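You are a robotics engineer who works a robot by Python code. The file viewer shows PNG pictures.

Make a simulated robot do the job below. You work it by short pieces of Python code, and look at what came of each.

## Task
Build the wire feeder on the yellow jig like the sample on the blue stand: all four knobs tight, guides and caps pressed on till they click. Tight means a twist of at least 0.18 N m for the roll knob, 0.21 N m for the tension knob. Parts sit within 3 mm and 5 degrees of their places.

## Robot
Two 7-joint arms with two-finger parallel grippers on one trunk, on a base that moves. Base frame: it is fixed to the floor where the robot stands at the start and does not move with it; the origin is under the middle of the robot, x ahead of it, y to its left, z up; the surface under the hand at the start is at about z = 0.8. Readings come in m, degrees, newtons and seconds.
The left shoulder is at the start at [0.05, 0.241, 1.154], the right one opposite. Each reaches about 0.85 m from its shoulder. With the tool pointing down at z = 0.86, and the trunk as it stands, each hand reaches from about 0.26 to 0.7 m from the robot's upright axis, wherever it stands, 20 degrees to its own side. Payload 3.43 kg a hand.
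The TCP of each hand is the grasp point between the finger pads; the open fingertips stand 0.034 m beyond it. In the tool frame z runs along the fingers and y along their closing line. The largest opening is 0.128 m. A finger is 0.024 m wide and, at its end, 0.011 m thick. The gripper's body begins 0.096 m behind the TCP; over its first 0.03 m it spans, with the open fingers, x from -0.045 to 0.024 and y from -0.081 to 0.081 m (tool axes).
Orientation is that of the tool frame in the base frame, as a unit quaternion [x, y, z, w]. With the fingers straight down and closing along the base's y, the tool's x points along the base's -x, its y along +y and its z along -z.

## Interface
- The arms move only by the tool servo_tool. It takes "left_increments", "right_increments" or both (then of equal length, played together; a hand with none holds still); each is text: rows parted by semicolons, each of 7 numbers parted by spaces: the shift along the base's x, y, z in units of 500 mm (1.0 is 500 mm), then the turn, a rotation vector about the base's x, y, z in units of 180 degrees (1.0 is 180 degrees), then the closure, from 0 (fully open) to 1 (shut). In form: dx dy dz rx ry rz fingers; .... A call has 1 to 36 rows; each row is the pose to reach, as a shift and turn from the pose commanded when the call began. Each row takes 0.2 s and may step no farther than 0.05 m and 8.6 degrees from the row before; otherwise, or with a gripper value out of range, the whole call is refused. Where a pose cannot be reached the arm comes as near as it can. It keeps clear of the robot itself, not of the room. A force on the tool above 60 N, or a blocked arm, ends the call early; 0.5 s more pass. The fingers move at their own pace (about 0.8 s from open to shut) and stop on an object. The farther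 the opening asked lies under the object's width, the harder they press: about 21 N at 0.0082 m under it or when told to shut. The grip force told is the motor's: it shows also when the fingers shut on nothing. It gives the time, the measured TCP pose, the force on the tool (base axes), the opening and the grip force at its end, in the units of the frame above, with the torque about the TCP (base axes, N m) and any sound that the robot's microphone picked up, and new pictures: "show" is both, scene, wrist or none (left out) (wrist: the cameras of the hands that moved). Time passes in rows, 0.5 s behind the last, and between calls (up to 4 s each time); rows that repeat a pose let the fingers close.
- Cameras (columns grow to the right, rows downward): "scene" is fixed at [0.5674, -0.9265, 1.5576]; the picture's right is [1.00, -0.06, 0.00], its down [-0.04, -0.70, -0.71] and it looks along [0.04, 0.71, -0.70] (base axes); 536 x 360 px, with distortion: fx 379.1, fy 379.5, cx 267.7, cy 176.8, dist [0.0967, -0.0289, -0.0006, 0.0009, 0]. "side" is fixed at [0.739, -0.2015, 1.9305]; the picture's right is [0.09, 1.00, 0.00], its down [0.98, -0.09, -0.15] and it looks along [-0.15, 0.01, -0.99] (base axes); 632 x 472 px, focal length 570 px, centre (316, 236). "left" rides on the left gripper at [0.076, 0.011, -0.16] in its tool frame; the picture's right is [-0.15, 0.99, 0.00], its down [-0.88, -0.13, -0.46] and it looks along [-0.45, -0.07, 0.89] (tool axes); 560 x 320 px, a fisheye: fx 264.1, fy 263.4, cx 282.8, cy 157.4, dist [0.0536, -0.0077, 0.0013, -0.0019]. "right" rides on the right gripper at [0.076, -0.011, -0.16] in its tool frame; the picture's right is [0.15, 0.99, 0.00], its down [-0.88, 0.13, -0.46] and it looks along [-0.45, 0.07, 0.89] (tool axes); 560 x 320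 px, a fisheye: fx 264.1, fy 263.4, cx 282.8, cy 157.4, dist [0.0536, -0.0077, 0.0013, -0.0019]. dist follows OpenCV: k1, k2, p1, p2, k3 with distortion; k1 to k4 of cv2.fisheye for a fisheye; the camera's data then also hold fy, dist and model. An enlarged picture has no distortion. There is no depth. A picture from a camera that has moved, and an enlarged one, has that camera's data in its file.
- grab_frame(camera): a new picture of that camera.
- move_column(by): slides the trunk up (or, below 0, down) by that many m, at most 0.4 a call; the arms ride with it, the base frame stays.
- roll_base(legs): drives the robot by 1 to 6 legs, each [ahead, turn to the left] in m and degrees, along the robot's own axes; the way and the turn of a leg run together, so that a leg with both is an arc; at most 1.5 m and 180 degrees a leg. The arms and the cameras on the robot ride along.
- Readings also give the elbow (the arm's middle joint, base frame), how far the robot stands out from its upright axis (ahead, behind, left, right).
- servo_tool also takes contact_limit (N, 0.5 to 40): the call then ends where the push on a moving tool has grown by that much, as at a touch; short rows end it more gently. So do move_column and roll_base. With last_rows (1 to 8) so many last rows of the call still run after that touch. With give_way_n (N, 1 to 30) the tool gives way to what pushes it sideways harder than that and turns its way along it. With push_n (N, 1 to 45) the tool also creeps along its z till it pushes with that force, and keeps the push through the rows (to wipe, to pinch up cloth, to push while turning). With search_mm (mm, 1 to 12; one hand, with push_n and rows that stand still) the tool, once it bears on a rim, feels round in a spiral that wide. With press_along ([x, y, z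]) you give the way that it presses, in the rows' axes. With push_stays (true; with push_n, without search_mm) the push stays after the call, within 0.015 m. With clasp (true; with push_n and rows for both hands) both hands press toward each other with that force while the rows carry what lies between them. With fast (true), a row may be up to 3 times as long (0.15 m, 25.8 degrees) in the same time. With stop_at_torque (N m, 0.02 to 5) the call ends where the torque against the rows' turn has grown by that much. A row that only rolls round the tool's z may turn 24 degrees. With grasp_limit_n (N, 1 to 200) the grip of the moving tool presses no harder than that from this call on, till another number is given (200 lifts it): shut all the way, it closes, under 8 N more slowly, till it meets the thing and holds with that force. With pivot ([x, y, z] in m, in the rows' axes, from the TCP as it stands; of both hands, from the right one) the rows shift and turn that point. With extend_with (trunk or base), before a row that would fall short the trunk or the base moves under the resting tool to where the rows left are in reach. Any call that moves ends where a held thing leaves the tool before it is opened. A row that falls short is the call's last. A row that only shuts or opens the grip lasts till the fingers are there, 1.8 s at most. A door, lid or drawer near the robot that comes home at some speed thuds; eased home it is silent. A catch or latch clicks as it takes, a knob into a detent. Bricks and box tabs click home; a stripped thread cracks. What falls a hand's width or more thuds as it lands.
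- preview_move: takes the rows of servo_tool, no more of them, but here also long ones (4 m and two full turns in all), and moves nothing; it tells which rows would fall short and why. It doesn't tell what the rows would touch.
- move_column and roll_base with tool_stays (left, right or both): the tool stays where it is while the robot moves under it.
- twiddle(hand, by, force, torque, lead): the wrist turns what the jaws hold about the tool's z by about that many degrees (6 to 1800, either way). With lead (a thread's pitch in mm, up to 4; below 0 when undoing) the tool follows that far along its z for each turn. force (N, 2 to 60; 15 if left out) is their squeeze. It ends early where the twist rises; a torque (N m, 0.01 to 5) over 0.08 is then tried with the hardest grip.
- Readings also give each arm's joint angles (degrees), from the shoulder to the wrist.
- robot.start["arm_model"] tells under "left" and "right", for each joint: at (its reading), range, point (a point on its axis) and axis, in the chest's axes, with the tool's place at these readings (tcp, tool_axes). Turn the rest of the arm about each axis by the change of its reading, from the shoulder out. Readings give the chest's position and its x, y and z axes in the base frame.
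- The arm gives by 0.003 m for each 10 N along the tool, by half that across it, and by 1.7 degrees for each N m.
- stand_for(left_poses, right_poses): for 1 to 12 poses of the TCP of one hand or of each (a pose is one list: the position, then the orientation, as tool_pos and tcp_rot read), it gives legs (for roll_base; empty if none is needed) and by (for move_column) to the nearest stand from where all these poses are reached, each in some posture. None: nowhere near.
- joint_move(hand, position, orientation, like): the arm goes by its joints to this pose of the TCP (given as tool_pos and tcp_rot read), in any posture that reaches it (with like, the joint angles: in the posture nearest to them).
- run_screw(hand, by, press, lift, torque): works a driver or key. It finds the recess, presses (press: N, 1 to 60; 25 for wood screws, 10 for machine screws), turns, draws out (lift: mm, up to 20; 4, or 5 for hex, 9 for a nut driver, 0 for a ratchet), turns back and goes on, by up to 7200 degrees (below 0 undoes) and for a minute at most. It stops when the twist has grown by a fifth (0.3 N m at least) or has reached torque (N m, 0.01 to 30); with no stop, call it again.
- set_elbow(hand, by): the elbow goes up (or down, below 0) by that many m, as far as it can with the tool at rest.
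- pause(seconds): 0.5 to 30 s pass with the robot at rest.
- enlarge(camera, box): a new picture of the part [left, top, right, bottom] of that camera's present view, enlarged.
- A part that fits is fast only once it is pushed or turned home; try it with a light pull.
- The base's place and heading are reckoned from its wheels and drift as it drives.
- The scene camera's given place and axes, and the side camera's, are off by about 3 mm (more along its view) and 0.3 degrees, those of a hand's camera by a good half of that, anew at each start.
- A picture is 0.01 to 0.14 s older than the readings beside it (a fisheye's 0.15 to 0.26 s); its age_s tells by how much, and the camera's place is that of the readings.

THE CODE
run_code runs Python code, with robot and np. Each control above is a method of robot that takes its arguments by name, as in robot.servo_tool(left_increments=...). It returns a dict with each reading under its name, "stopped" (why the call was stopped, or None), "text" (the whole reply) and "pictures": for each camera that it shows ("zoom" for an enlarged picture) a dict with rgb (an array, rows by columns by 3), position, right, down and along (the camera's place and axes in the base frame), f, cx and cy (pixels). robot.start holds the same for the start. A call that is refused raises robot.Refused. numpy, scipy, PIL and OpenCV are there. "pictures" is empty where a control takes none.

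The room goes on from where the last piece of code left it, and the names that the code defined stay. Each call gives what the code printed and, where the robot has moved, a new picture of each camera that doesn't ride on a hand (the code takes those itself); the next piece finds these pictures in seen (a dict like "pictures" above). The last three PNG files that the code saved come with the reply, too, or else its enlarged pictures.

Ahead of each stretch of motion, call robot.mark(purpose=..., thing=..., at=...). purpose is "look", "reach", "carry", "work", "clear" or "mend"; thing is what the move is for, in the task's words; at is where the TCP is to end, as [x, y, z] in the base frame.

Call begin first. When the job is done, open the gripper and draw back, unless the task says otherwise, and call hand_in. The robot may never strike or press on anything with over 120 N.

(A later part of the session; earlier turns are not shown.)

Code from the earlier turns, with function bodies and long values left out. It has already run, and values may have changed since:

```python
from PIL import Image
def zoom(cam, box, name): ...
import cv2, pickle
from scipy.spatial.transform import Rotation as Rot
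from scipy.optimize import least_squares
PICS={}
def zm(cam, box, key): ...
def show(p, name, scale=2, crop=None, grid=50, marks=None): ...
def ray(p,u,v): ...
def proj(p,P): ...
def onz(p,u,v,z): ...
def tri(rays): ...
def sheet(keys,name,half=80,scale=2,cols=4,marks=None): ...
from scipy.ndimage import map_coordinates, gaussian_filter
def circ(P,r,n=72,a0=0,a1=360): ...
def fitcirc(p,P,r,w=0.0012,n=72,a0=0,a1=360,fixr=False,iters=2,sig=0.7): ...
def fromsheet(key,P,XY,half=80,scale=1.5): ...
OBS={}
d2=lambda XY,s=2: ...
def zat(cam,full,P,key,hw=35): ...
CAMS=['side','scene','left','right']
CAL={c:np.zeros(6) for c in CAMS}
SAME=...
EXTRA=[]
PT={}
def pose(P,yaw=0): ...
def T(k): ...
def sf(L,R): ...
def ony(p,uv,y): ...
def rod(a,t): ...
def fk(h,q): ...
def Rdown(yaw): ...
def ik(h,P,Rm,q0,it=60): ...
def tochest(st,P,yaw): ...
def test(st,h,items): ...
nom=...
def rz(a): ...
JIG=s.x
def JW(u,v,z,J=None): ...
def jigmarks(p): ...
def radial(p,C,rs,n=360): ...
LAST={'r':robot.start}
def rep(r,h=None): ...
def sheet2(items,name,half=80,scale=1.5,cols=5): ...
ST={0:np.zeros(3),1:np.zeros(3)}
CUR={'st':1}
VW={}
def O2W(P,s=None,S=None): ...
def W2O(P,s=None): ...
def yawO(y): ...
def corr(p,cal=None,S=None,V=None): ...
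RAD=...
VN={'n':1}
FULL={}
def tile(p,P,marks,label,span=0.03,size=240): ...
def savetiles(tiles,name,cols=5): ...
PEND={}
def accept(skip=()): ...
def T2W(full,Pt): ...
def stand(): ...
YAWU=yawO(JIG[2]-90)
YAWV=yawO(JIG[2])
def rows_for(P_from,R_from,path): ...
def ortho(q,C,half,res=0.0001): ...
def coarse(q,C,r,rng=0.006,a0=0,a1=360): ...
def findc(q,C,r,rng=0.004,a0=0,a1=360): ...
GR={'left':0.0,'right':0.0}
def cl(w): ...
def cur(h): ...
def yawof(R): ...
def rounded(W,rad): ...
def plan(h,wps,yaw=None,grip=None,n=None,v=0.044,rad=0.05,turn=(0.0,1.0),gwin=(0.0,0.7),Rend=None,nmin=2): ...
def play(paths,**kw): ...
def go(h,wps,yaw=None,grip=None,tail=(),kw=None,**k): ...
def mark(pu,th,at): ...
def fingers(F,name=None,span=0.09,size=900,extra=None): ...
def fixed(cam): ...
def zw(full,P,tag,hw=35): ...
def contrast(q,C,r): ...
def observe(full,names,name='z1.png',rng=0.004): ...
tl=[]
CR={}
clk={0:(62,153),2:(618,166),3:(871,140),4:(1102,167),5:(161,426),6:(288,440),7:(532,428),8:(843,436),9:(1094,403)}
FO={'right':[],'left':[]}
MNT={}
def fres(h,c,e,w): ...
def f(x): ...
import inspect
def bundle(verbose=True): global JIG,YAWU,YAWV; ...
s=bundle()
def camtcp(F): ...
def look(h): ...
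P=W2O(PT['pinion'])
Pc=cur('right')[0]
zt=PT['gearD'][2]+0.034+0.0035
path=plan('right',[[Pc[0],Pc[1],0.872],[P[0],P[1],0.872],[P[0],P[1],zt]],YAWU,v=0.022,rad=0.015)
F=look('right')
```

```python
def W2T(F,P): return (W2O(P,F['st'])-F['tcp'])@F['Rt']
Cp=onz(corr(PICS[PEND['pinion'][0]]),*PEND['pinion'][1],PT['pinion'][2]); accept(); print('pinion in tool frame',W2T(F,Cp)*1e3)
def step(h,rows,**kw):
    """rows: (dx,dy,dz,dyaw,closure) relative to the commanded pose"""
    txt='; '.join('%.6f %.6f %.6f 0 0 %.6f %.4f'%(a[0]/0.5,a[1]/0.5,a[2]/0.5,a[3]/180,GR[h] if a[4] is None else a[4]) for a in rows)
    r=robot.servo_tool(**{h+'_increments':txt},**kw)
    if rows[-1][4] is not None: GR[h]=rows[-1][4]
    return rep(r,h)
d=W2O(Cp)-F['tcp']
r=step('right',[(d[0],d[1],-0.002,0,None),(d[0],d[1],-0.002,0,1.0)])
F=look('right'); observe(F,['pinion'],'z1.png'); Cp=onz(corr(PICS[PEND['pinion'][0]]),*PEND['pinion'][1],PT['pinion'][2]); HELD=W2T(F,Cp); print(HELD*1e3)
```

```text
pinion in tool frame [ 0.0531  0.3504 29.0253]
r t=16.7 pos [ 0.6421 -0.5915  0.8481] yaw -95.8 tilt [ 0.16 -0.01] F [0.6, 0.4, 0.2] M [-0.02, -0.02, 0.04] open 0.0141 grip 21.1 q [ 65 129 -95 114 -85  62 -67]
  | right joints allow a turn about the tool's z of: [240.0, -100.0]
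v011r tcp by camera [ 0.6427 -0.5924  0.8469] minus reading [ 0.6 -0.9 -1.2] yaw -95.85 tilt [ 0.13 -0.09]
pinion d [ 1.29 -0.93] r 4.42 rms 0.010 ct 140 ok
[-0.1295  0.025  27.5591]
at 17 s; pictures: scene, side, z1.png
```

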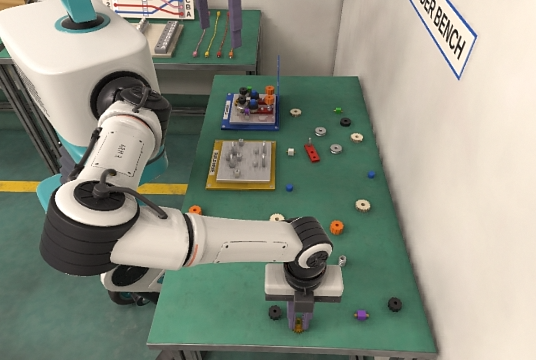

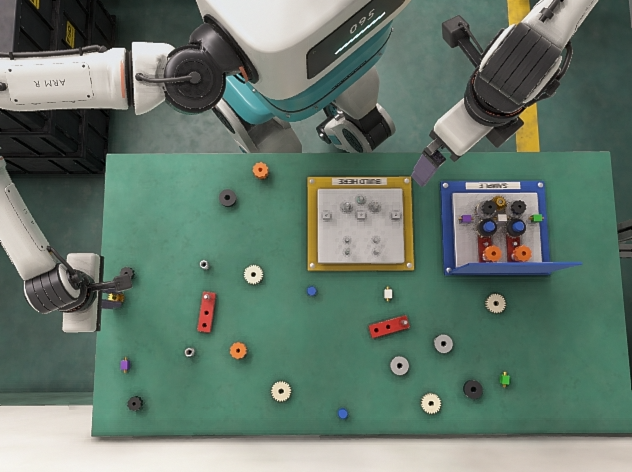

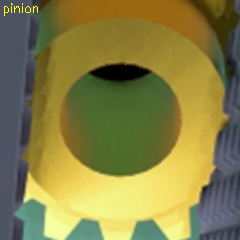

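```python
def toolpose(F):
    q=corr(F); t,Rm=MNT[F['cam']]; c=CAL[F['cam']]
    Rt=np.array([q['right'],q['down'],q['along']]).T@(Rm@Rot.from_rotvec(c[3:]).as_matrix()).T
    return q['position']-Rt@(t+Rm@c[:3]),Rt
def T2W(F,Pt): P,R=toolpose(F); return P+np.array(Pt)@R.T
def W2T(F,Pw): P,R=toolpose(F); return (np.array(Pw)-P)@R
def register(F,obs=None):
    """fit this view's small offset to the mapped features just observed"""
    obs=dict(PEND) if obs is None else obs; v=F['view']
    def f(x):
        q=corr(F,V={v:x}); r=[]
        for k,(key,uv) in obs.items():
            p=PICS[key]; d=PT[k]-q['position']; z=d@q['along']
            r+=list(np.array([d@q['right']/z-(uv[0]-p['cx'])/p['f'],d@q['down']/z-(uv[1]-p['cy'])/p['f']])*z/0.00015)
        return np.r_[r,x[:3]/[0.0015,0.0015,0.0008],x[3:]/[0.002,0.002,0.004]]
    s=least_squares(f,np.zeros(6),x_scale=1e-3,loss='soft_l1'); VW[v]=s.x
    print('view offset',np.round(s.x[:3]*1e3,2),np.round(np.degrees(s.x[3:]),2),'res mm',np.round(s.fun[:-6]*0.15,2))
def shoulder(h):
    st=stand(); return rz(st[2])@[0.05,0.241*(1 if h=='left' else -1),0]+[st[0],st[1],st[3]]
def route(h,P,zs,rmin=0.275):
    """up, across at height zs (round the shoulder if need be), down to P"""
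    A=cur(h)[0]; S=shoulder(h)[:2]; a=A[:2]; b=np.array(P[:2]); W=[]
    if zs>A[2]+1e-4: W.append([a[0],a[1],zs])
    t=np.clip((S-a)@(b-a)/max((b-a)@(b-a),1e-9),0,1); c=a+t*(b-a); ra,rb=np.linalg.norm(a-S),np.linalg.norm(b-S)
    if np.linalg.norm(c-S)<min(rmin,ra,rb)-0.01:
        ta,tb=np.arctan2(*(a-S)[::-1]),np.arctan2(*(b-S)[::-1])
        for f in(0.25,0.5,0.75):
            th=ta+(tb-ta)*f; e=np.array([np.cos(th),np.sin(th)]); n=np.array([-(b-a)[1],(b-a)[0]]); rl=((a-S)@n)/(e@n)
            m=S+e*max(rl,rmin+0.01); W.append([m[0],m[1],zs])
    if zs>P[2]+1e-4: W.append([b[0],b[1],zs])
    return W+[list(P)]
TIP=0.034
P=W2O(PT['motor']); bottom=HELD[2]+0.0195; P[2]=PT['motor'][2]+0.010+bottom
mark('carry','brass pinion',[P[0],P[1],PT['motor'][2]-0.0168+bottom])
pr=plan('right',route('right',P,0.935),YAWU,rad=0.04); pl_=plan('left',[[0.40,0.24,1.08]],15.0,n=12)
print(len(pr)); r=play({'right':pr+[pr[-1]],'left':pl_})
F=look('right'); Image.fromarray(F['rgb']).resize((1120,640)).save('z2.png')
observe(F,['shaftL','pinG','pinW','pivotL','pivotR','studL','studR'],'z1.png'); register(F)
```

```text
26
l t=22.3 pos [0.3993 0.2375 1.0806] yaw 14.9 tilt [0.08 0.24] F [0.5, -0.2, 0.8] M [0.0, 0.01, -0.01] open 0.1279 grip 0.0 q [ 113   50  -88  107  110 -104   40]
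r t=22.3 pos [ 0.5028 -0.0943  0.9018] yaw -95.8 tilt [-0.31  0.34] F [-1.2, 0.0, -0.5] M [-0.03, 0.0, 0.0] open 0.0141 grip 21.3 q [ 76  36 -79 132 -97  99  45]
  | left joints allow a turn about the tool's z of: [210.0, -140.0]
  | right joints allow a turn about the tool's z of: [130.0, -210.0]
v012r tcp by camera [ 0.5028 -0.094   0.9015] minus reading [ 0.   0.3 -0.3] yaw -95.95 tilt [-0.27  0.31]
shaftL d [-0.74  1.94] r 2.45 rms 0.043 ct 40 ok
pinG d [0.06 1.64] r 1.89 rms 0.045 ct 56 ok
pinW d [-0.16  1.89] r 1.65 rms 0.010 ct 106 ok
pivotL d [-0.7   1.82] r 2.96 rms 0.009 ct 73 ok
pivotR d [-0.6   2.54] r 2.96 rms 0.010 ct 79 ok
studL d [-1.06  2.16] r 2.94 rms 0.011 ct 151 ok
studR d [-0.97  2.66] r 2.95 rms 0.010 ct 175 ok
view offset [-0.06 -1.37  1.73] [-0.03 -0.01 -0.04] res mm [ 0.56  0.06 -0.43  0.01 -0.07 -0.25  0.05 -0.16 -0.03  0.09  0.03  0.09  0.02  0.05]
at 22 s; pictures: scene, side, z2.png, z1.png
```

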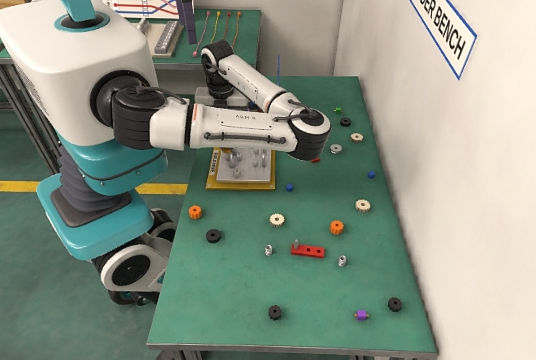

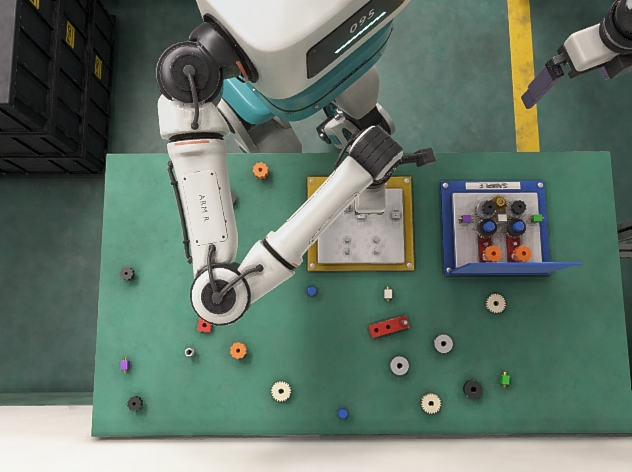

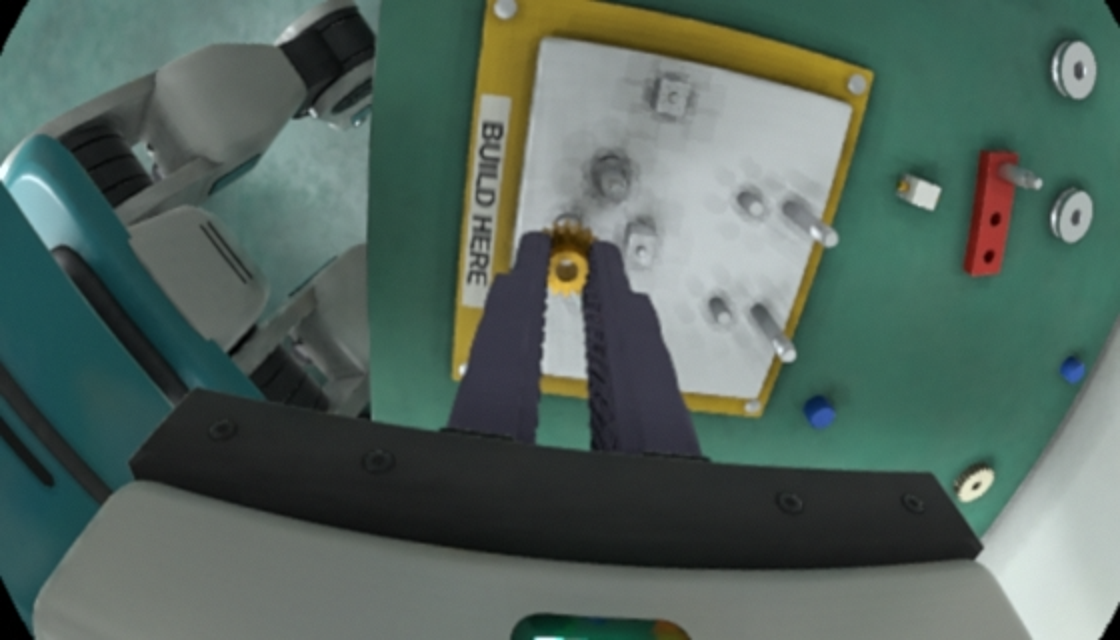

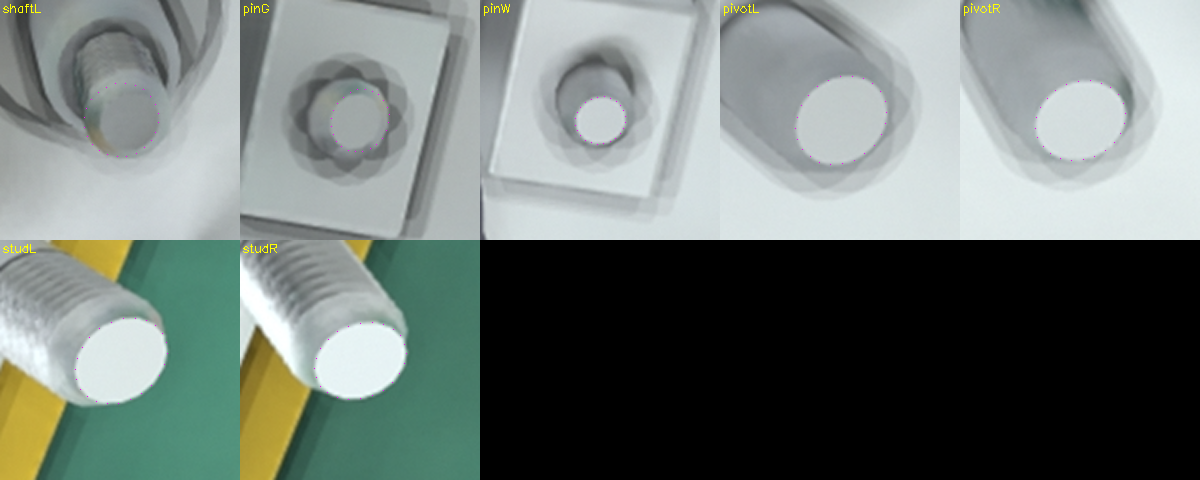

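```python
accept(skip=('shaftL','pinG')); RAD.update(pinP=0.00168,pinW=0.00168,pinG=0.00168)
src=inspect.getsource if False else None
q=corr(F)
for k,XY in dict(rivNL=(506,8),rivFL=(856,84),rivFR=(752,407)).items():
    PT[k]=onz(q,*d2(XY),0.8105); print(k,rz(-JIG[2])@(PT[k]-[JIG[0],JIG[1],0]))
PT['rivNR']=PT['rivNL']+PT['rivFR']-PT['rivFL']
Lf=look('left'); Image.fromarray(Lf['rgb']).resize((1120,640)).save('z2.png')
tl=[]
for full in(F,Lf,fixed('side'),fixed('scene')):
    for k in('rivNL','rivFL','rivFR','rivNR'):
        p=zw(full,PT[k],k)
        tl.append(tile(p,PT[k],proj(corr(p),circ(PT[k],0.0045,30)),k,span=0.02) if p is not None else np.zeros((240,240,3),np.uint8))
savetiles(tl,'z1.png',4)
```

```text
rivNL [-0.0757  0.0957  0.8105]
rivFL [0.0939 0.0959 0.8105]
rivFR [ 0.0941 -0.0947  0.8105]
v013l tcp by camera [0.3993 0.2392 1.0793] minus reading [ 0.   1.7 -1.3] yaw 14.99 tilt [0.13 0.3 ]
at 22 s; pictures: z2.png, z1.png
```

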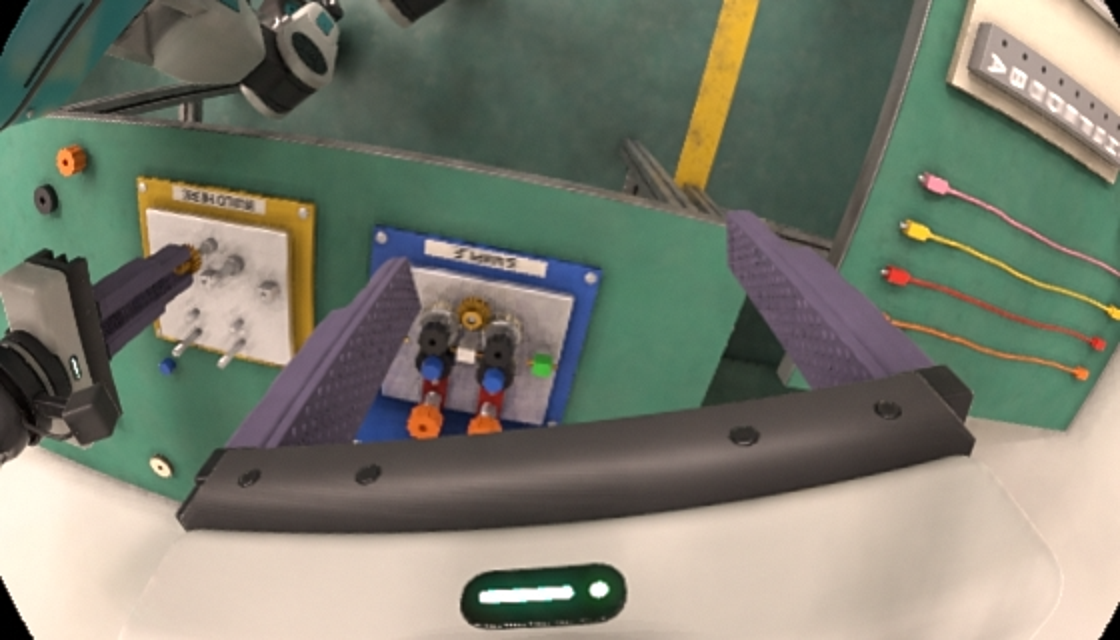

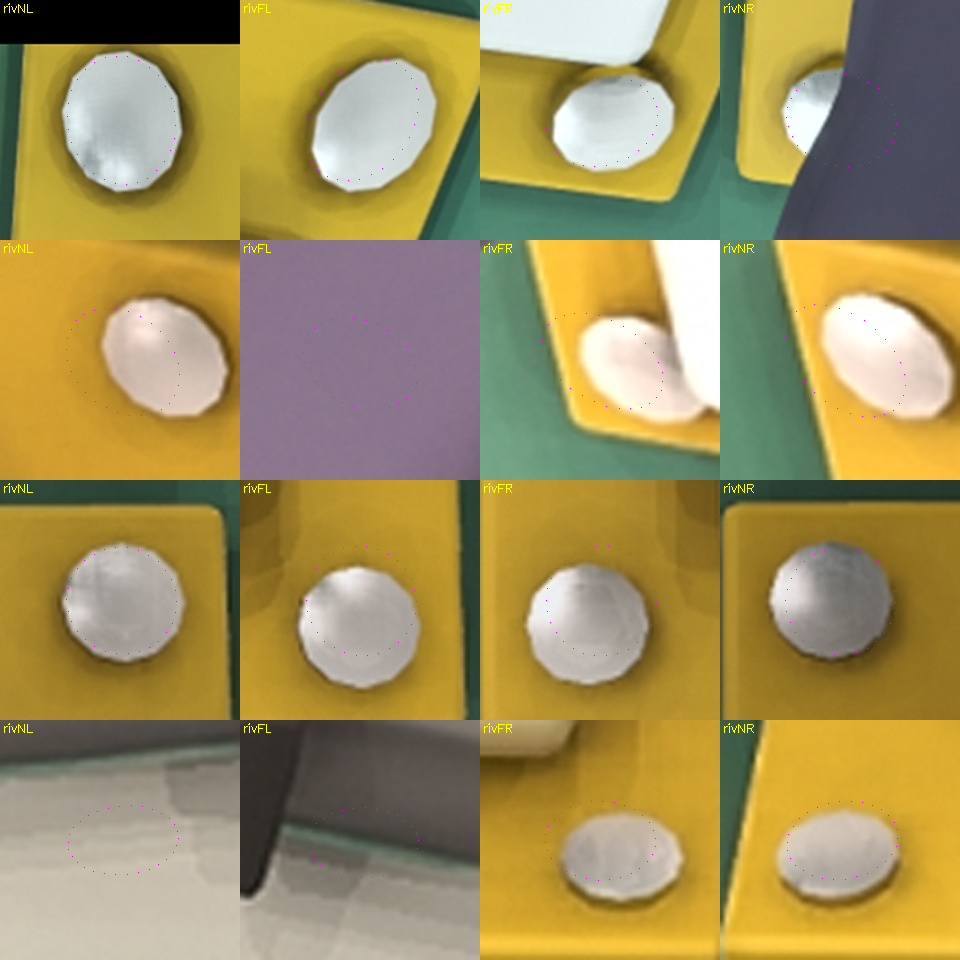

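```python
for k in('rivNL','rivFL','rivFR','rivNR'): RAD[k]=0.0049; OBS[k]=[]; PT[k][2]=0.8085
for k in('armA_mid','armA_end','armB_mid','armB_end'): RAD[k]=0.0047
SAME.append(['rivNL','rivFL','rivFR','rivNR'])
tl=[]
for full,nm in((F,['rivNL','rivFL','rivFR','armB_mid','armB_end','grollA','grollB','capA','gearB']),(Lf,['rivNL','rivNR','oknobA','s_bknobR','s_bknobL','s_oknobR','s_pinion','studL','studR','pivotL','motor']),(fixed('side'),['rivNL','rivFL','rivFR','rivNR']),(fixed('scene'),['rivFR','rivNR'])):
    tl+=observe(full,nm,None,rng=0.005); accept()
savetiles(tl,'z1.png',7)
s=bundle()
for k in list(nom)+['rivNL','rivFL','rivFR','rivNR']: print(k, np.round((rz(-JIG[2])@(PT[k]-[JIG[0],JIG[1],0]))*1e3,2))
```

```text
rivNL d [-0.13  0.1 ] r 4.93 rms 0.027 ct 197 ok
rivFL d [ 2.29 -0.21] r 4.94 rms 0.017 ct 162 ok
rivFR d [ 2.04 -1.5 ] r 4.95 rms 0.014 ct 155 ok
armB_mid d [-0.8   0.23] r 4.54 rms 0.017 ct 83 ok
armB_end d [-0.88  0.46] r 4.55 rms 0.025 ct 72 ok
grollA d [-0.91  0.41] r 17.16 rms 0.013 ct 106 ok
grollB d [-0.92  0.23] r 17.14 rms 0.010 ct 66 ok
capA d [-0.35  0.91] r 7.80 rms 0.017 ct 38 ok
gearB d [-1.64  1.56] r 5.33 rms 0.014 ct 97 ok
rivNL d [-0.19  2.31] r 4.91 rms 0.009 ct 97 ok
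rivNR d [-0.16  1.73] r 4.92 rms 0.005 ct 84 ok
oknobA d [-0.01  4.08] r 4.23 rms 0.013 ct 77 ok
s_bknobR d [-1.41  2.62] r 3.28 rms 0.008 ct 66 ok
s_bknobL d [-1.42  2.18] r 3.29 rms 0.010 ct 56 ok
s_oknobR d [-1.77  2.7 ] r 4.28 rms 0.007 ct 56 ok
s_pinion d [-1.09  2.39] r 4.39 rms 0.008 ct 145 ok
studL d [-0.63  3.18] r 3.01 rms 0.006 ct 95 ok
studR d [-0.63  3.24] r 3.01 rms 0.007 ct 93 ok
pivotL d [-0.79  2.84] r 2.93 rms 0.012 ct 30 ok
motor d [1.2  1.97] r 3.00 rms 0.035 ct 27 ok
rivNL d [-0.32  0.5 ] r 4.92 rms 0.016 ct 110 ok
rivFL d [ 1.95 -0.04] r 4.91 rms 0.010 ct 118 ok
rivFR d [ 1.6  -1.27] r 4.92 rms 0.009 ct 113 ok
rivNR d [-0.71 -0.72] r 4.89 rms 0.007 ct 84 ok
rivFR d [1.77 0.01] r 4.92 rms 0.008 ct 59 ok
rivNR d [-0.6   0.39] r 4.91 rms 0.008 ct 55 ok
left [-0.33  0.61 -2.52] [-0.299 -0.101 -0.138]
right [-1.34 -0.44  5.4 ] [ 0.116  0.107 -0.254]
stand 1 [-3.14  4.42] 1.124
rms mm 0.160 worst [(('motor', 'v013l_motor'), [0.27, -0.98]), (('s_capR', 'r0_sample'), [0.72, 0.49])]
jig [ 0.5325 -0.0937 -4.7783] gear top z 0.8089 motor z 0.8459 P-G 135.87 views {'v010r': [-0.7, -0.2, 0.1], 'v012r': [-0.2, -0.2, 1.2], 'v013l': [0.0, -0.2, 0.5]}
motor [-32.95  -0.1  845.92]
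shaftR [-18.03 -27.98 862.41]
shaftL [-17.94  27.94 862.36]
pinP [ -0.01 -67.9  840.67]
pinW [  0.09   0.01 840.87]
pinG [  0.04  67.97 840.73]
pivotR [ 48.   -27.97 835.5 ]
pivotL [ 48.01  28.11 835.51]
studR [ 72.   -28.01 865.51]
studL [ 72.    27.94 865.5 ]
rivNL [-75.9   96.21 808.07]
rivFL [ 96.1   96.13 808.06]
rivFR [ 95.99 -95.88 808.13]
rivNR [-76.08 -95.72 808.03]
at 22 s; pictures: z1.png
```

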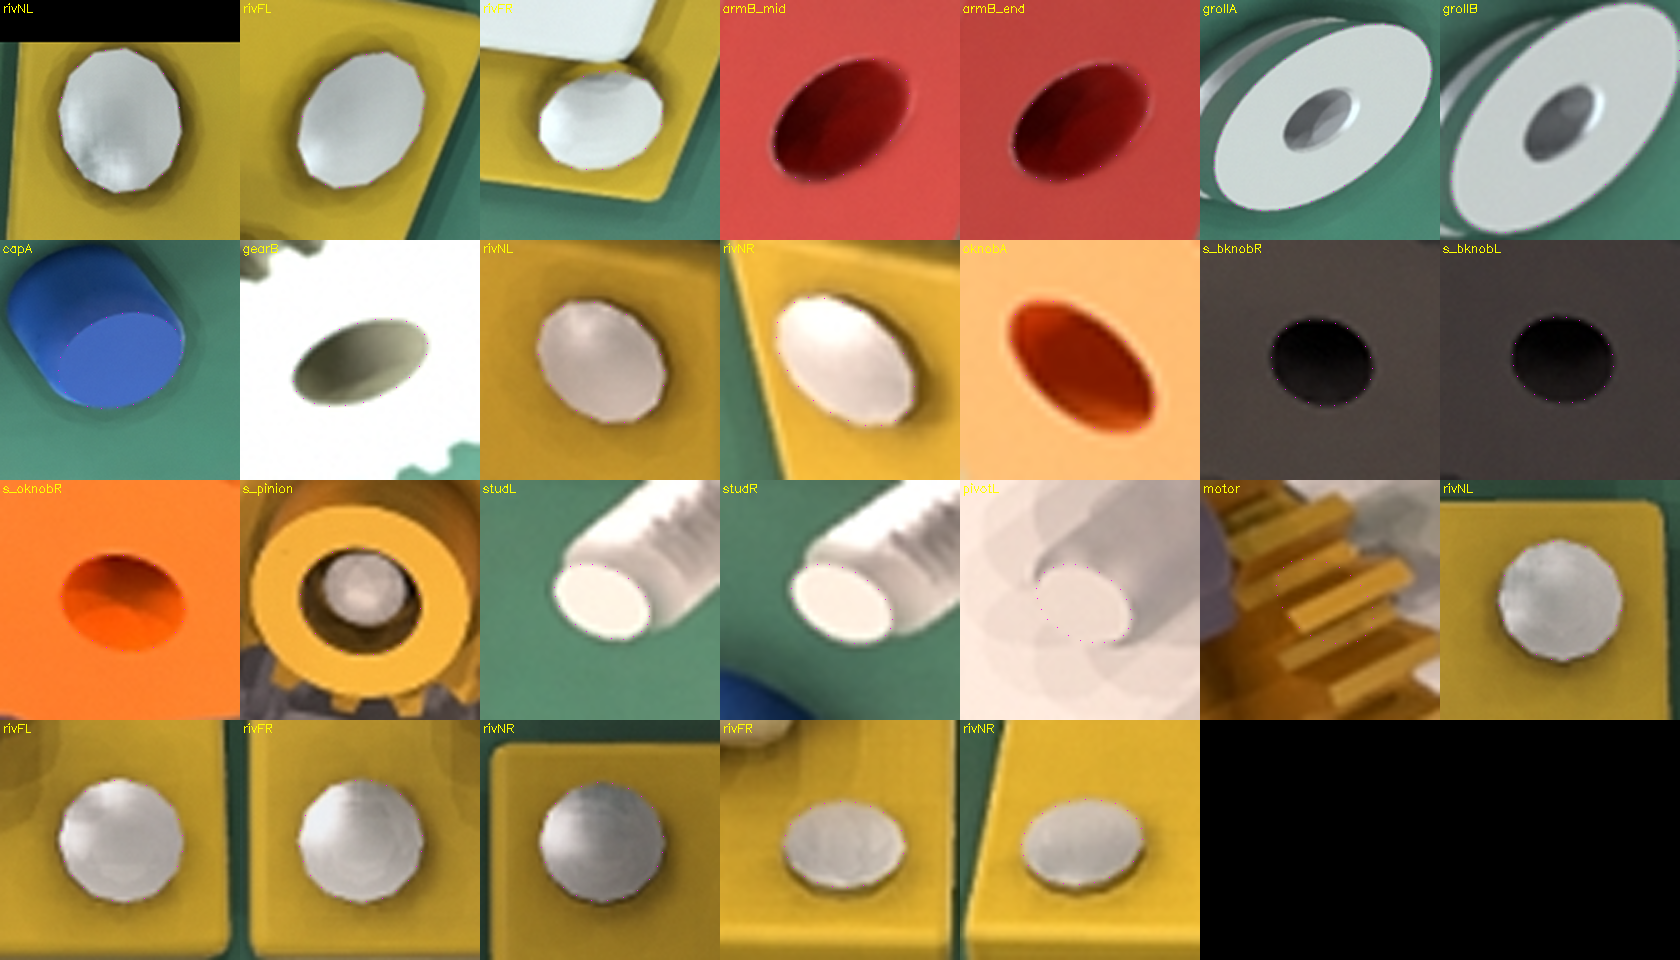

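```python
OBS['motor']=[o for o in OBS['motor'] if not o[0].startswith('v013l')]
nom['motor']=(-0.033,0); nom.update(rivNL=(-0.076,0.096),rivFL=(0.096,0.096),rivFR=(0.096,-0.096),rivNR=(-0.076,-0.096))
s=bundle()
def snap():
    for k in nom: PT[k]=JW(*nom[k],PT[k][2])
snap(); ZT=PT['gearD'][2]-0.010; print('table',ZT)
F10=PICS['v010r_pinion']; print('at the grasp',W2T(F10,PT['pinion'])*1e3, PT['pinion'])
def inhand(F,Pt,r,rng=0.003,a0=0,a1=360,hw=35):
    """find a level circle of the held part at tool depth Pt[2]"""
    C=T2W(F,Pt); p=zw(F,C,'held',hw=hw); q=corr(p); C,r2,rms=findc(q,C,r,rng,a0,a1); H=W2T(F,C)
    print('held at',np.round(H*1e3,2),'r %.2f rms %.3f ct %.0f'%(r2*1e3,rms,contrast(q,C,r2)))
    return H,tile(p,C,proj(q,circ(C,r2,36)),'held',span=max(4*r,0.016) if r<0.01 else 0.045)
def locate(F,names,name='z1.png',extra=()):
    tl=observe(F,names,None,rng=0.004); register(F); savetiles(tl+list(extra),name,6); return tl
HELD[2]=W2T(F10,PT['pinion'])[2]-0.002
observe(F,['pinW','pivotL','pivotR','studL','studR','rivNL','rivFL','rivFR'],None); register(F)
HELD,t=inhand(F,HELD,0.0044)
B=T2W(F,HELD+[0,0,0.0195]); d=PT['motor']-B; print('to go',d*1e3)
def dO(d): return np.array(d)@rz(np.degrees(ST[CUR['st']][2]))
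d=dO(d); dz=d[2]+0.002
r=step('right',[(d[0]*0.7,d[1]*0.7,dz*0.55,0,None),(d[0],d[1],dz,0,None),(d[0],d[1],dz,0,None)])
F=look('right'); locate(F,['pinW','pivotL','pivotR','studL','studR','rivFL','rivFR'],extra=[t])
HELD,t=inhand(F,HELD,0.0044); B=T2W(F,HELD+[0,0,0.0195]); d=PT['motor']-B; print('to go',d*1e3)
```

```text
left [-0.32  0.63 -2.52] [-0.295 -0.103 -0.142]
right [-1.33 -0.45  5.42] [ 0.112  0.106 -0.256]
stand 1 [-3.06  4.42] 1.122
rms mm 0.152 worst [(('s_capR', 'r0_sample'), [0.71, 0.49]), (('s_capR', 'sc_sample'), [-0.19, 0.68])]
jig [ 0.5326 -0.0936 -4.8092] gear top z 0.8088 motor z 0.8456 P-G 135.88 views {'v010r': [-0.7, -0.2, 0.1], 'v012r': [-0.2, -0.2, 1.2], 'v013l': [0.1, -0.2, 0.5]}
table 0.7988461762030976
at the grasp [-0.7226  0.3947 30.7624] [ 0.6485 -0.5857  0.8178]
pinW d [ 0.06 -0.14] r 1.67 rms 0.011 ct 110 ok
pivotL d [-0.01  0.04] r 2.99 rms 0.009 ct 70 ok
pivotR d [-0.04  0.09] r 2.99 rms 0.010 ct 71 ok
studL d [ 0.02 -0.01] r 2.99 rms 0.011 ct 143 ok
studR d [-0.08  0.04] r 2.99 rms 0.009 ct 161 ok
rivNL d [0.07 0.  ] r 4.92 rms 0.025 ct 218 ok
rivFL d [0.01 0.07] r 4.94 rms 0.022 ct 170 ok
rivFR d [-0.08  0.19] r 4.94 rms 0.013 ct 150 ok
view offset [-0.17 -0.03  1.25] [-0.13 -0.05 -0.07] res mm [-0.03 -0.16  0.    0.02  0.02  0.03 -0.03 -0.01  0.04 -0.   -0.04 -0.01  0.    0.05  0.03  0.04]
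held at [-0.57  0.02 28.76] r 4.47 rms 0.009 ct 122
to go [ 0.4733  0.3914 -9.0165]
r t=23.0 pos [ 0.5032 -0.0938  0.8942] yaw -95.8 tilt [-0.31  0.34] F [-0.3, -0.1, -0.4] M [-0.02, -0.05, -0.01] open 0.0141 grip 21.2 q [ 75  36 -80 132 -98  99  45]
  | right joints allow a turn about the tool's z of: [130.0, -210.0]
v014r tcp by camera [ 0.5037 -0.0962  0.8954] minus reading [ 0.5 -2.4  1.2] yaw -96.04 tilt [-0.17  0.33]
pinW d [ 0.4  -1.44] r 1.67 rms 0.011 ct 102 ok
pivotL d [ 0.15 -1.33] r 2.98 rms 0.009 ct 71 ok
pivotR d [ 0.07 -1.08] r 2.97 rms 0.009 ct 71 ok
studL d [-0.02 -1.39] r 2.98 rms 0.009 ct 149 ok
studR d [-0.04 -1.22] r 2.99 rms 0.009 ct 168 ok
rivFL d [ 0.29 -1.53] r 4.94 rms 0.023 ct 162 ok
rivFR d [-0.01 -0.82] r 4.92 rms 0.016 ct 153 ok
view offset [-0.29  1.89  0.57] [-0.1   0.04  0.02] res mm [-0.08 -0.17  0.02  0.05  0.05  0.08  0.07  0.02  0.04 -0.05 -0.09 -0.02 -0.03  0.04]
held at [-0.6   0.05 28.76] r 4.48 rms 0.010 ct 120
to go [-0.2156  0.6534 -2.1901]
at 23 s; pictures: scene, side, z1.png
```

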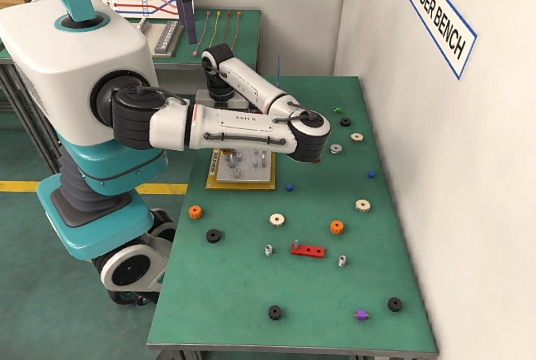

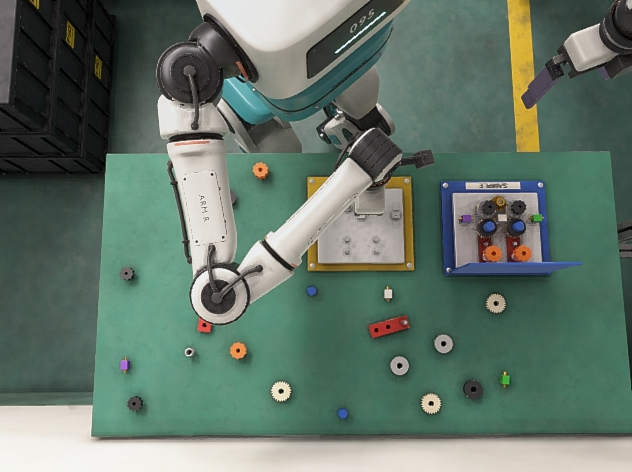

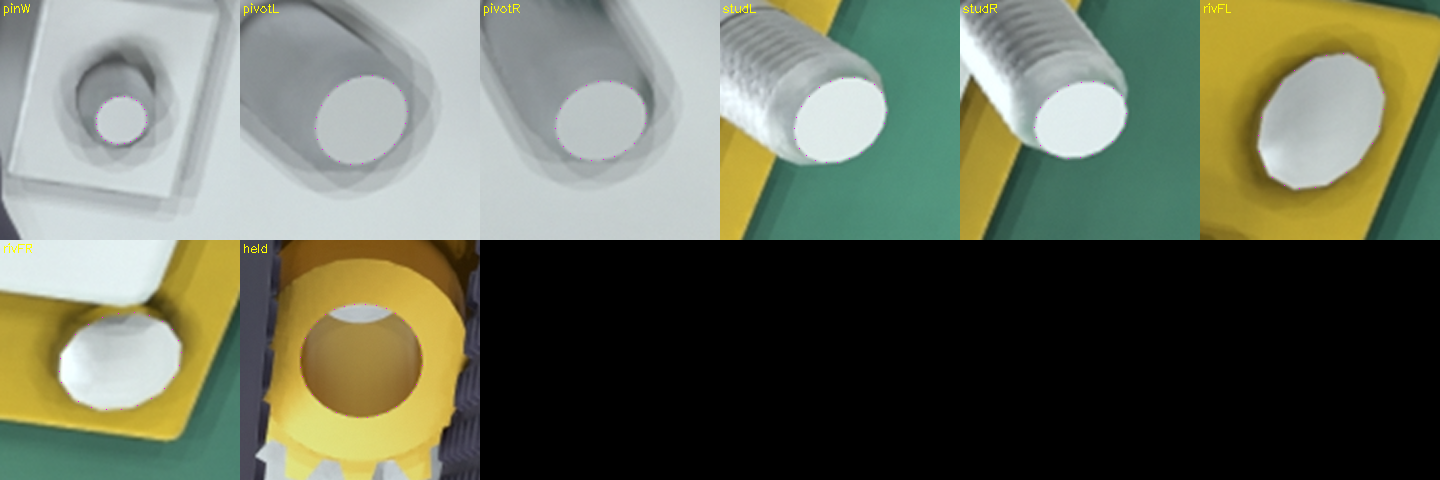

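```python
def seat(h,d,depth,lim=6,n=None,**kw):
    """first row takes up the side error d, then straight down by depth"""
    n=n or max(2,int(np.ceil(depth/0.004))); z0=cur(h)[0][2]
    rows=[(d[0],d[1],-min(0.001,depth/n),0,None)]+[(d[0],d[1],-depth*(i+1)/n,0,None) for i in range(n)]
    r=step(h,rows,contact_limit=lim,**kw); print('sank %.1f of %.1f mm'%((z0-cur(h)[0][2])*1e3,depth*1e3)); return r
r=seat('right',dO(d),0.0188+0.003)
F=look('right'); locate(F,['pinW','pivotL','pivotR','studL','studR','rivFL','rivFR'])
H2,t=inhand(F,HELD,0.0044); print('hub top',T2W(F,H2),PT['motor']); fingers(F,'z2.png',span=0.06,size=600)
```

```text
r t=25.2 pos [ 0.5033 -0.0928  0.8771] yaw -95.8 tilt [-0.17 -0.15] F [0.8, 0.5, -0.6] M [-0.03, -0.01, 0.02] open 0.0141 grip 21.1 q [  73   36  -82  131 -102   98   44]
  STOPPED: stopped in row 7 (right hand): the force on the tool changed by as much as was asked; the commanded pose now lies on the row's line, as far along as the tool got
  | right joints allow a turn about the tool's z of: [130.0, -220.0]
  | stopped in row 7 (right hand): the force on the tool changed by as much as was asked; the commanded pose now lies on the row's line, as far along as the tool got
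sank 17.1 of 21.8 mm
v015r tcp by camera [ 0.5036 -0.095   0.875 ] minus reading [ 0.3 -2.2 -2.1] yaw -95.87 tilt [-0.24 -0.18]
pinW d [ 0.2  -0.92] r 1.66 rms 0.010 ct 103 ok
pivotL d [-0.28 -0.67] r 2.97 rms 0.011 ct 71 ok
pivotR d [-0.07 -0.36] r 2.97 rms 0.009 ct 69 ok
studL d [-0.46 -0.64] r 2.97 rms 0.010 ct 140 ok
studR d [-0.4  -0.21] r 2.97 rms 0.008 ct 156 ok
rivFL d [-0.57 -0.83] r 4.91 rms 0.015 ct 176 ok
rivFR d [-0.06  0.17] r 4.92 rms 0.014 ct 142 ok
view offset [-0.08  1.54  0.93] [-0.08 -0.01 -0.18] res mm [-0.07 -0.18  0.03  0.05 -0.01  0.03  0.01 -0.02  0.09  0.02 -0.02  0.01 -0.02  0.03]
held at [-0.65  0.05 28.76] r 4.46 rms 0.009 ct 143
hub top [ 0.5    -0.091   0.8473] [ 0.4998 -0.0909  0.8456]
at 25 s; pictures: scene, side, z1.png, z2.png
```

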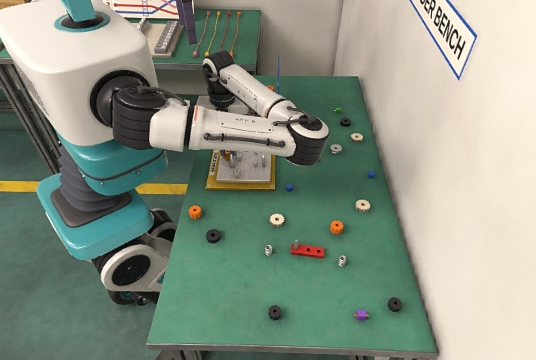

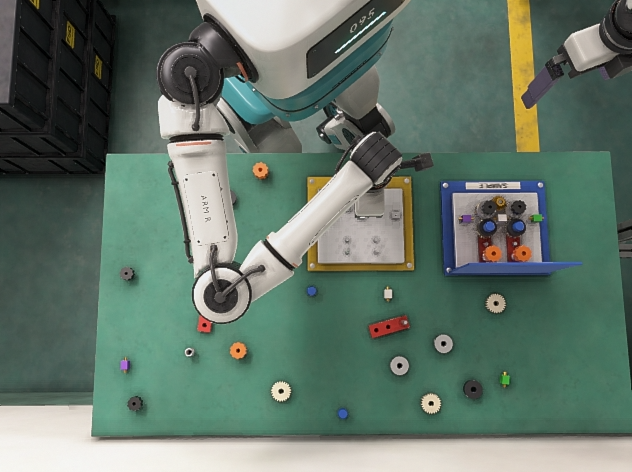

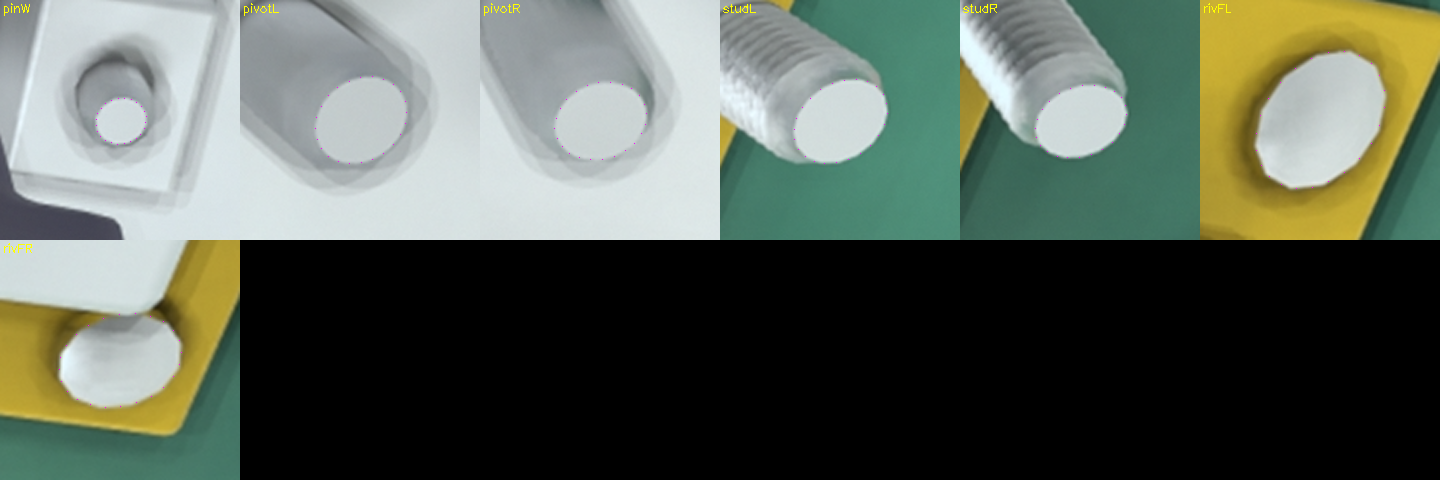

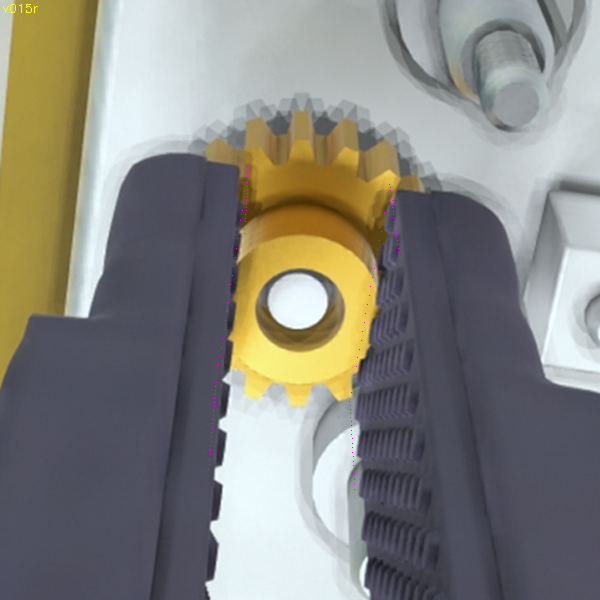

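```python
GEO={24:(0.0186,0.016,4.4,12.0),18:(0.0147,0.0122,5.3,15.3)}
def outline(C,N,ph):
    rt,rr,at,ab=GEO[N]; pts=[]
    for i in range(N):
        a=ph+360*i/N; cs=[(rr,a-ab/2),(rt,a-at/2),(rt,a+at/2),(rr,a+ab/2)]
        cs=[np.array([r*np.cos(np.radians(t)),r*np.sin(np.radians(t)),0]) for r,t in cs]
        for u,v in zip(cs,cs[1:]): pts+=[u+(v-u)*t for t in np.linspace(0,1,5,endpoint=False)]
    return np.array(C)+np.array(pts)
def phase(q,C,N,arcs=((0,360),)):
    """angle (world, degrees) of a tooth's middle; arcs: world angles to use"""
    rt,rr,at,ab=GEO[N]; res=0.00005; im,n=ortho(q,C,rt+0.001,res); im=gaussian_filter(np.sqrt(im.astype(float)+8),(2,2,0))
    gx,gy=np.gradient(im,axis=(0,1)); phs=np.arange(0,360/N,0.1); sc=[]
    f=np.linspace(0.2,0.9,8); base=[];nr=[]
    for sg in(-1,1):
        u=rr*np.array([np.cos(np.radians(ab/2)),sg*np.sin(np.radians(ab/2))]); v=rt*np.array([np.cos(np.radians(at/2)),sg*np.sin(np.radians(at/2))])
        t=(v-u)/np.linalg.norm(v-u); base+=list(u+np.outer(f,v-u)); nr+=[np.array([-t[1],t[0]])]*8
    base=np.array(base)@[1,1j]; nr=np.array(nr)@[1,1j]
    for ph in phs:
        a=ph+360*np.arange(N)/N; a=np.array([x for x in a if any((x-lo)%360<=hi-lo for lo,hi in arcs)])
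        e=np.exp(1j*np.radians(a))[:,None]; z=(e*base).ravel()/res; m=(e*nr).ravel()
        co=[z.real+n,z.imag+n]; g=np.array([map_coordinates(gx[...,c],co,order=1)*m.real+map_coordinates(gy[...,c],co,order=1)*m.imag for c in range(3)])
        sc.append(np.mean(np.sqrt(np.linalg.norm(g,axis=0))))
    sc=gaussian_filter(np.array(sc),2,mode='wrap'); return phs[np.argmax(sc)],sc.max()/np.median(sc)
def gearphase(full,C,N,arcs=((0,360),),label=''):
    p=zw(full,C,'ph',hw=45 if full['cam'] in('left','right') else 30); q=corr(p); ph,qual=phase(q,C,N,arcs)
    print(label,'phase %.1f quality %.2f'%(ph,qual)); return ph,tile(p,C,proj(q,outline(C,N,ph)),label,span=0.044,size=480)
def meshphase(c1,N1,ph1,c2,N2):
    th=np.degrees(np.arctan2(c2[1]-c1[1],c2[0]-c1[0])); return (th+180+(180-(ph1-th)*N1)/N2)%(360/N2)
wrap=lambda a,p:(a+p/2)%p-p/2
Cpin=T2W(F,H2+[0,0,0.0093]); php,t1=gearphase(F,Cpin,18,((60,120),(245,290)),'pinion')
q=corr(PICS['sd_gearA']); phA,ql=phase(q,PT['gearA'],24); t2=tile(PICS['sd_gearA'],PT['gearA'],proj(q,outline(PT['gearA'],24,phA)),'gearA',span=0.044,size=480); print(phA,ql)
savetiles([t1,t2],'z1.png')
need=meshphase(PT['motor'],18,php,PT['shaftR'],24); print('need',need,'turn',wrap(need-phA,15))
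tl=observe(fixed('scene'),['gearA'],'z2.png')
```

```text
pinion phase 13.2 quality 1.99
10.100000000000001 2.6739558741027967
need 0.996377463839714 turn 5.896377463839713
gearA d [-0.13 -0.13] r 5.40 rms 0.009 ct 102 ok
at 25 s; pictures: z1.png, z2.png
```

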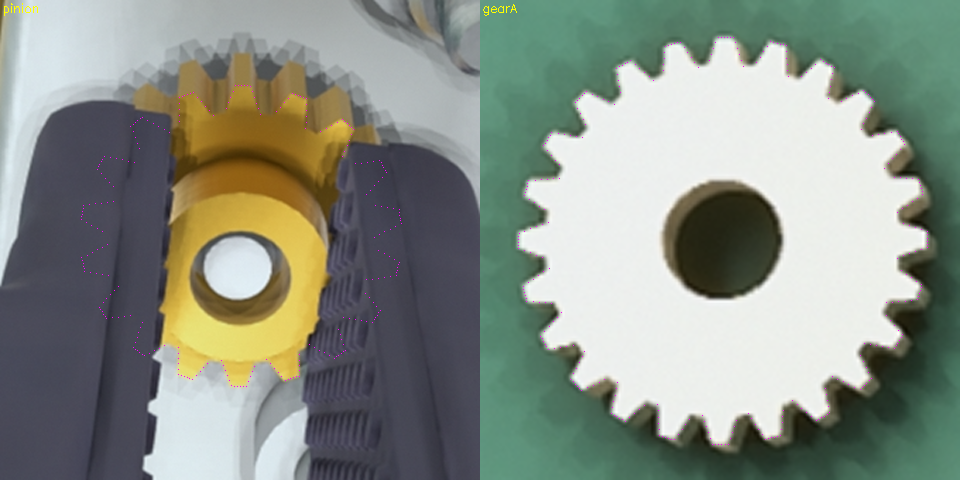

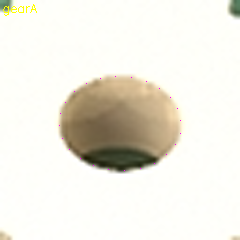

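```python
def toolx(yaw): return -np.array([np.cos(np.radians(yaw)),np.sin(np.radians(yaw)),0])
def reach(h,name,thing,yaw,tipz,width,xoff=0.0,release=None,zs=0.915,C=None,other=None,rad=0.035,turn=(0.12,0.85)):
    P=W2O(PT[name] if C is None else C)-xoff*toolx(yaw); P[2]=ZT+tipz+TIP
    pre=[]
    if release is not None:
        Pc,Rc=cur(h); GR[h]=cl(release); pre=[(Pc,Rc,GR[h])]
    mark('reach',thing,P)
    path=plan(h,route(h,P,zs),yaw,cl(width),rad=rad,gwin=(0.15,0.4),turn=turn); path=pre+path+[path[-1]]
    paths={h:path}; paths.update(other or {})
    return play(paths)
yawp=YAWU-5.9
r=reach('right','gearA','cream gear (right drive)',yawp,0.005,0.052,xoff=0.003,release=0.024)
F=look('right'); observe(F,['gearA'],'z1.png'); fingers(F,'z2.png',span=0.07,size=600)
```

```text
r t=29.0 pos [ 0.6243 -0.3241  0.8376] yaw -102.1 tilt [-0.22  0.27] F [0.5, -0.1, 0.2] M [0.0, -0.03, -0.03] open 0.0525 grip 0.1 q [  59   94  -79  136 -103   74    1]
  | right joints allow a turn about the tool's z of: [170.0, -170.0]
v016r tcp by camera [ 0.6242 -0.3252  0.8369] minus reading [-0.1 -1.1 -0.7] yaw -102.15 tilt [-0.16  0.13]
gearA d [-1.02  0.07] r 5.37 rms 0.008 ct 206 ok
at 29 s; pictures: scene, side, z1.png, z2.png
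```

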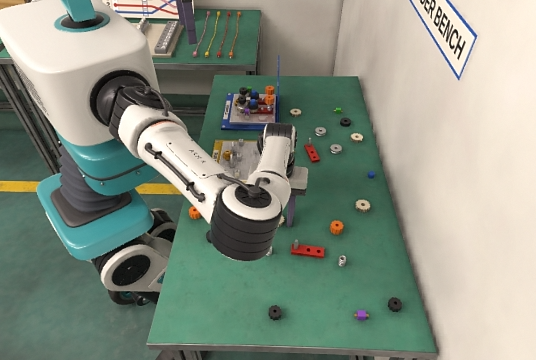

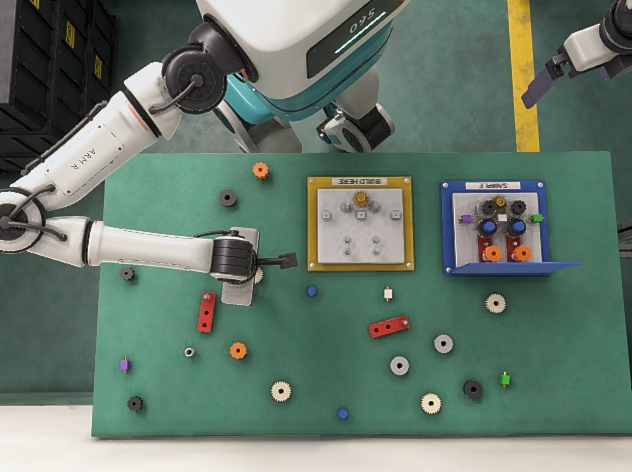

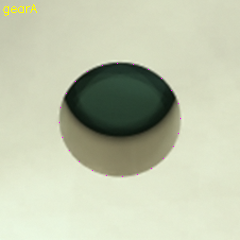

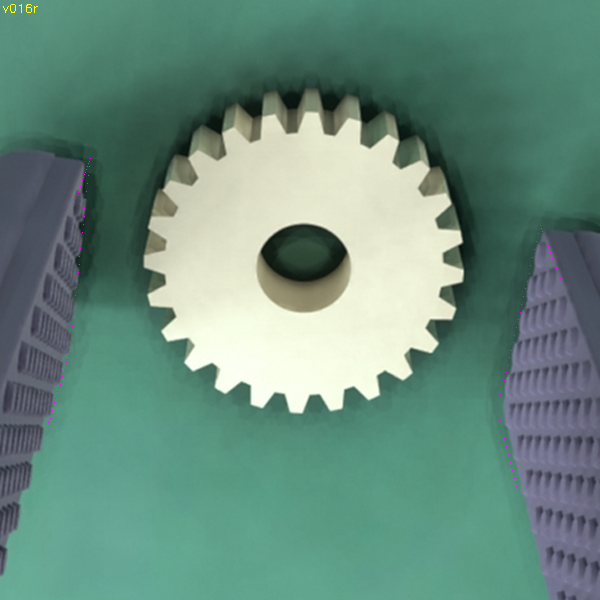

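```python
GONE={'pinion','pinion0'}
def visible(F,k):
    """is this mapped point in the open part of the hand camera's view?"""
    q=corr(F); u,v=proj(q,PT[k])
    if not(25<u<535 and 12<v<215): return False
    o=W2T(F,q['position']); t=W2T(F,PT[k]); rad=RAD[k]+0.002
    for z in np.linspace(-0.1,0.034,30):
        x=o+(t-o)*(z-o[2])/(t[2]-o[2])
        if z<-0.09 and x[0]<0.03: return False
        if z<t[2] and abs(x[0])<0.012+rad and F['open']/2-rad*0.6<abs(x[1])<F['open']/2+0.02+rad: return False
    return True
def fix_table(F,name,show='z1.png'):
    nb=[k for k in RAD if k not in GONE and k!=name and not k.startswith(('s_','shaft','pin','motor','pivot','stud')) and visible(F,k) and np.linalg.norm(PT[k][:2]-PT[name][:2])<0.25]
    tl=observe(F,([name] if name in RAD else [])+nb[:6],None); got=dict(PEND); register(F); 
    if tl and show: savetiles(tl,show,7)
    return got
got=fix_table(F,'gearA')
def grab(h,F,C,tipz,xoff=0.0,dyaw=0.0,close=1.0,**kw):
    P,R=toolpose(F); d=np.array(C)-xoff*R[:,0]-P; d[2]=ZT+tipz+TIP-P[2]; print('last step',np.round(d*1e3,2)); d=dO(d)
    r=step(h,[(d[0],d[1],d[2],dyaw,None),(d[0],d[1],d[2],dyaw,close)],**kw)
    return np.array([xoff,0,ZT+tipz+TIP-C[2]])
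Cg=onz(corr(PICS[got['gearA'][0]]),*got['gearA'][1],PT['gearA'][2])
php,t1=gearphase(fixed('side'),JW(*nom['motor'],ZT+0.040),18,label='pinion')
HELD=grab('right',F,Cg,0.002,xoff=0.003); GONE.add('gearA')
F=look('right'); HELD,t=inhand(F,HELD,0.0054)
ph,t2=gearphase(F,T2W(F,HELD),24,((55,115),(235,295)),'held'); savetiles([t1,t2],'z2.png')
def yawW(F): return yawof(toolpose(F)[1])
rel=ph-yawW(F); need=meshphase(PT['motor'],18,php,PT['shaftR'],24); print('place yaw offset',wrap(need-rel-(JIG[2]-90),15))
```

```text
gearA d [-1.02  0.07] r 5.37 rms 0.009 ct 218 ok
oknobA d [ 2.54 -0.32] r 4.20 rms 0.013 ct 175 ok
oknobB d [-3.17  0.75] r 4.25 rms 0.007 ct 106 ok
gearB d [-4.33 -0.47] r 5.36 rms 0.011 ct 153 ok
view offset [1.08 0.86 2.83] [ 0.03  0.02 -0.01] res mm [ 0.07 -0.01 -0.03  0.01 -0.06  0.    0.03 -0.01]
pinion phase 13.3 quality 1.74
last step [-0.25  0.81 -4.89]
r t=30.2 pos [ 0.6247 -0.324   0.8343] yaw -101.9 tilt [0.11 0.23] F [0.1, -1.2, 3.6] M [0.0, 0.0, 0.03] open 0.0325 grip 21.1 q [  59   93  -79  136 -104   74    1]
  | right joints allow a turn about the tool's z of: [170.0, -170.0]
v017r tcp by camera [ 0.6243 -0.324   0.8333] minus reading [-0.4 -0.  -1. ] yaw -102.00 tilt [0.02 0.03]
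held at [ 2.43  0.07 25.99] r 5.49 rms 0.007 ct 172
held phase 10.3 quality 3.55
place yaw offset -0.4437390051197099
at 30 s; pictures: scene, side, z1.png, z2.png
```

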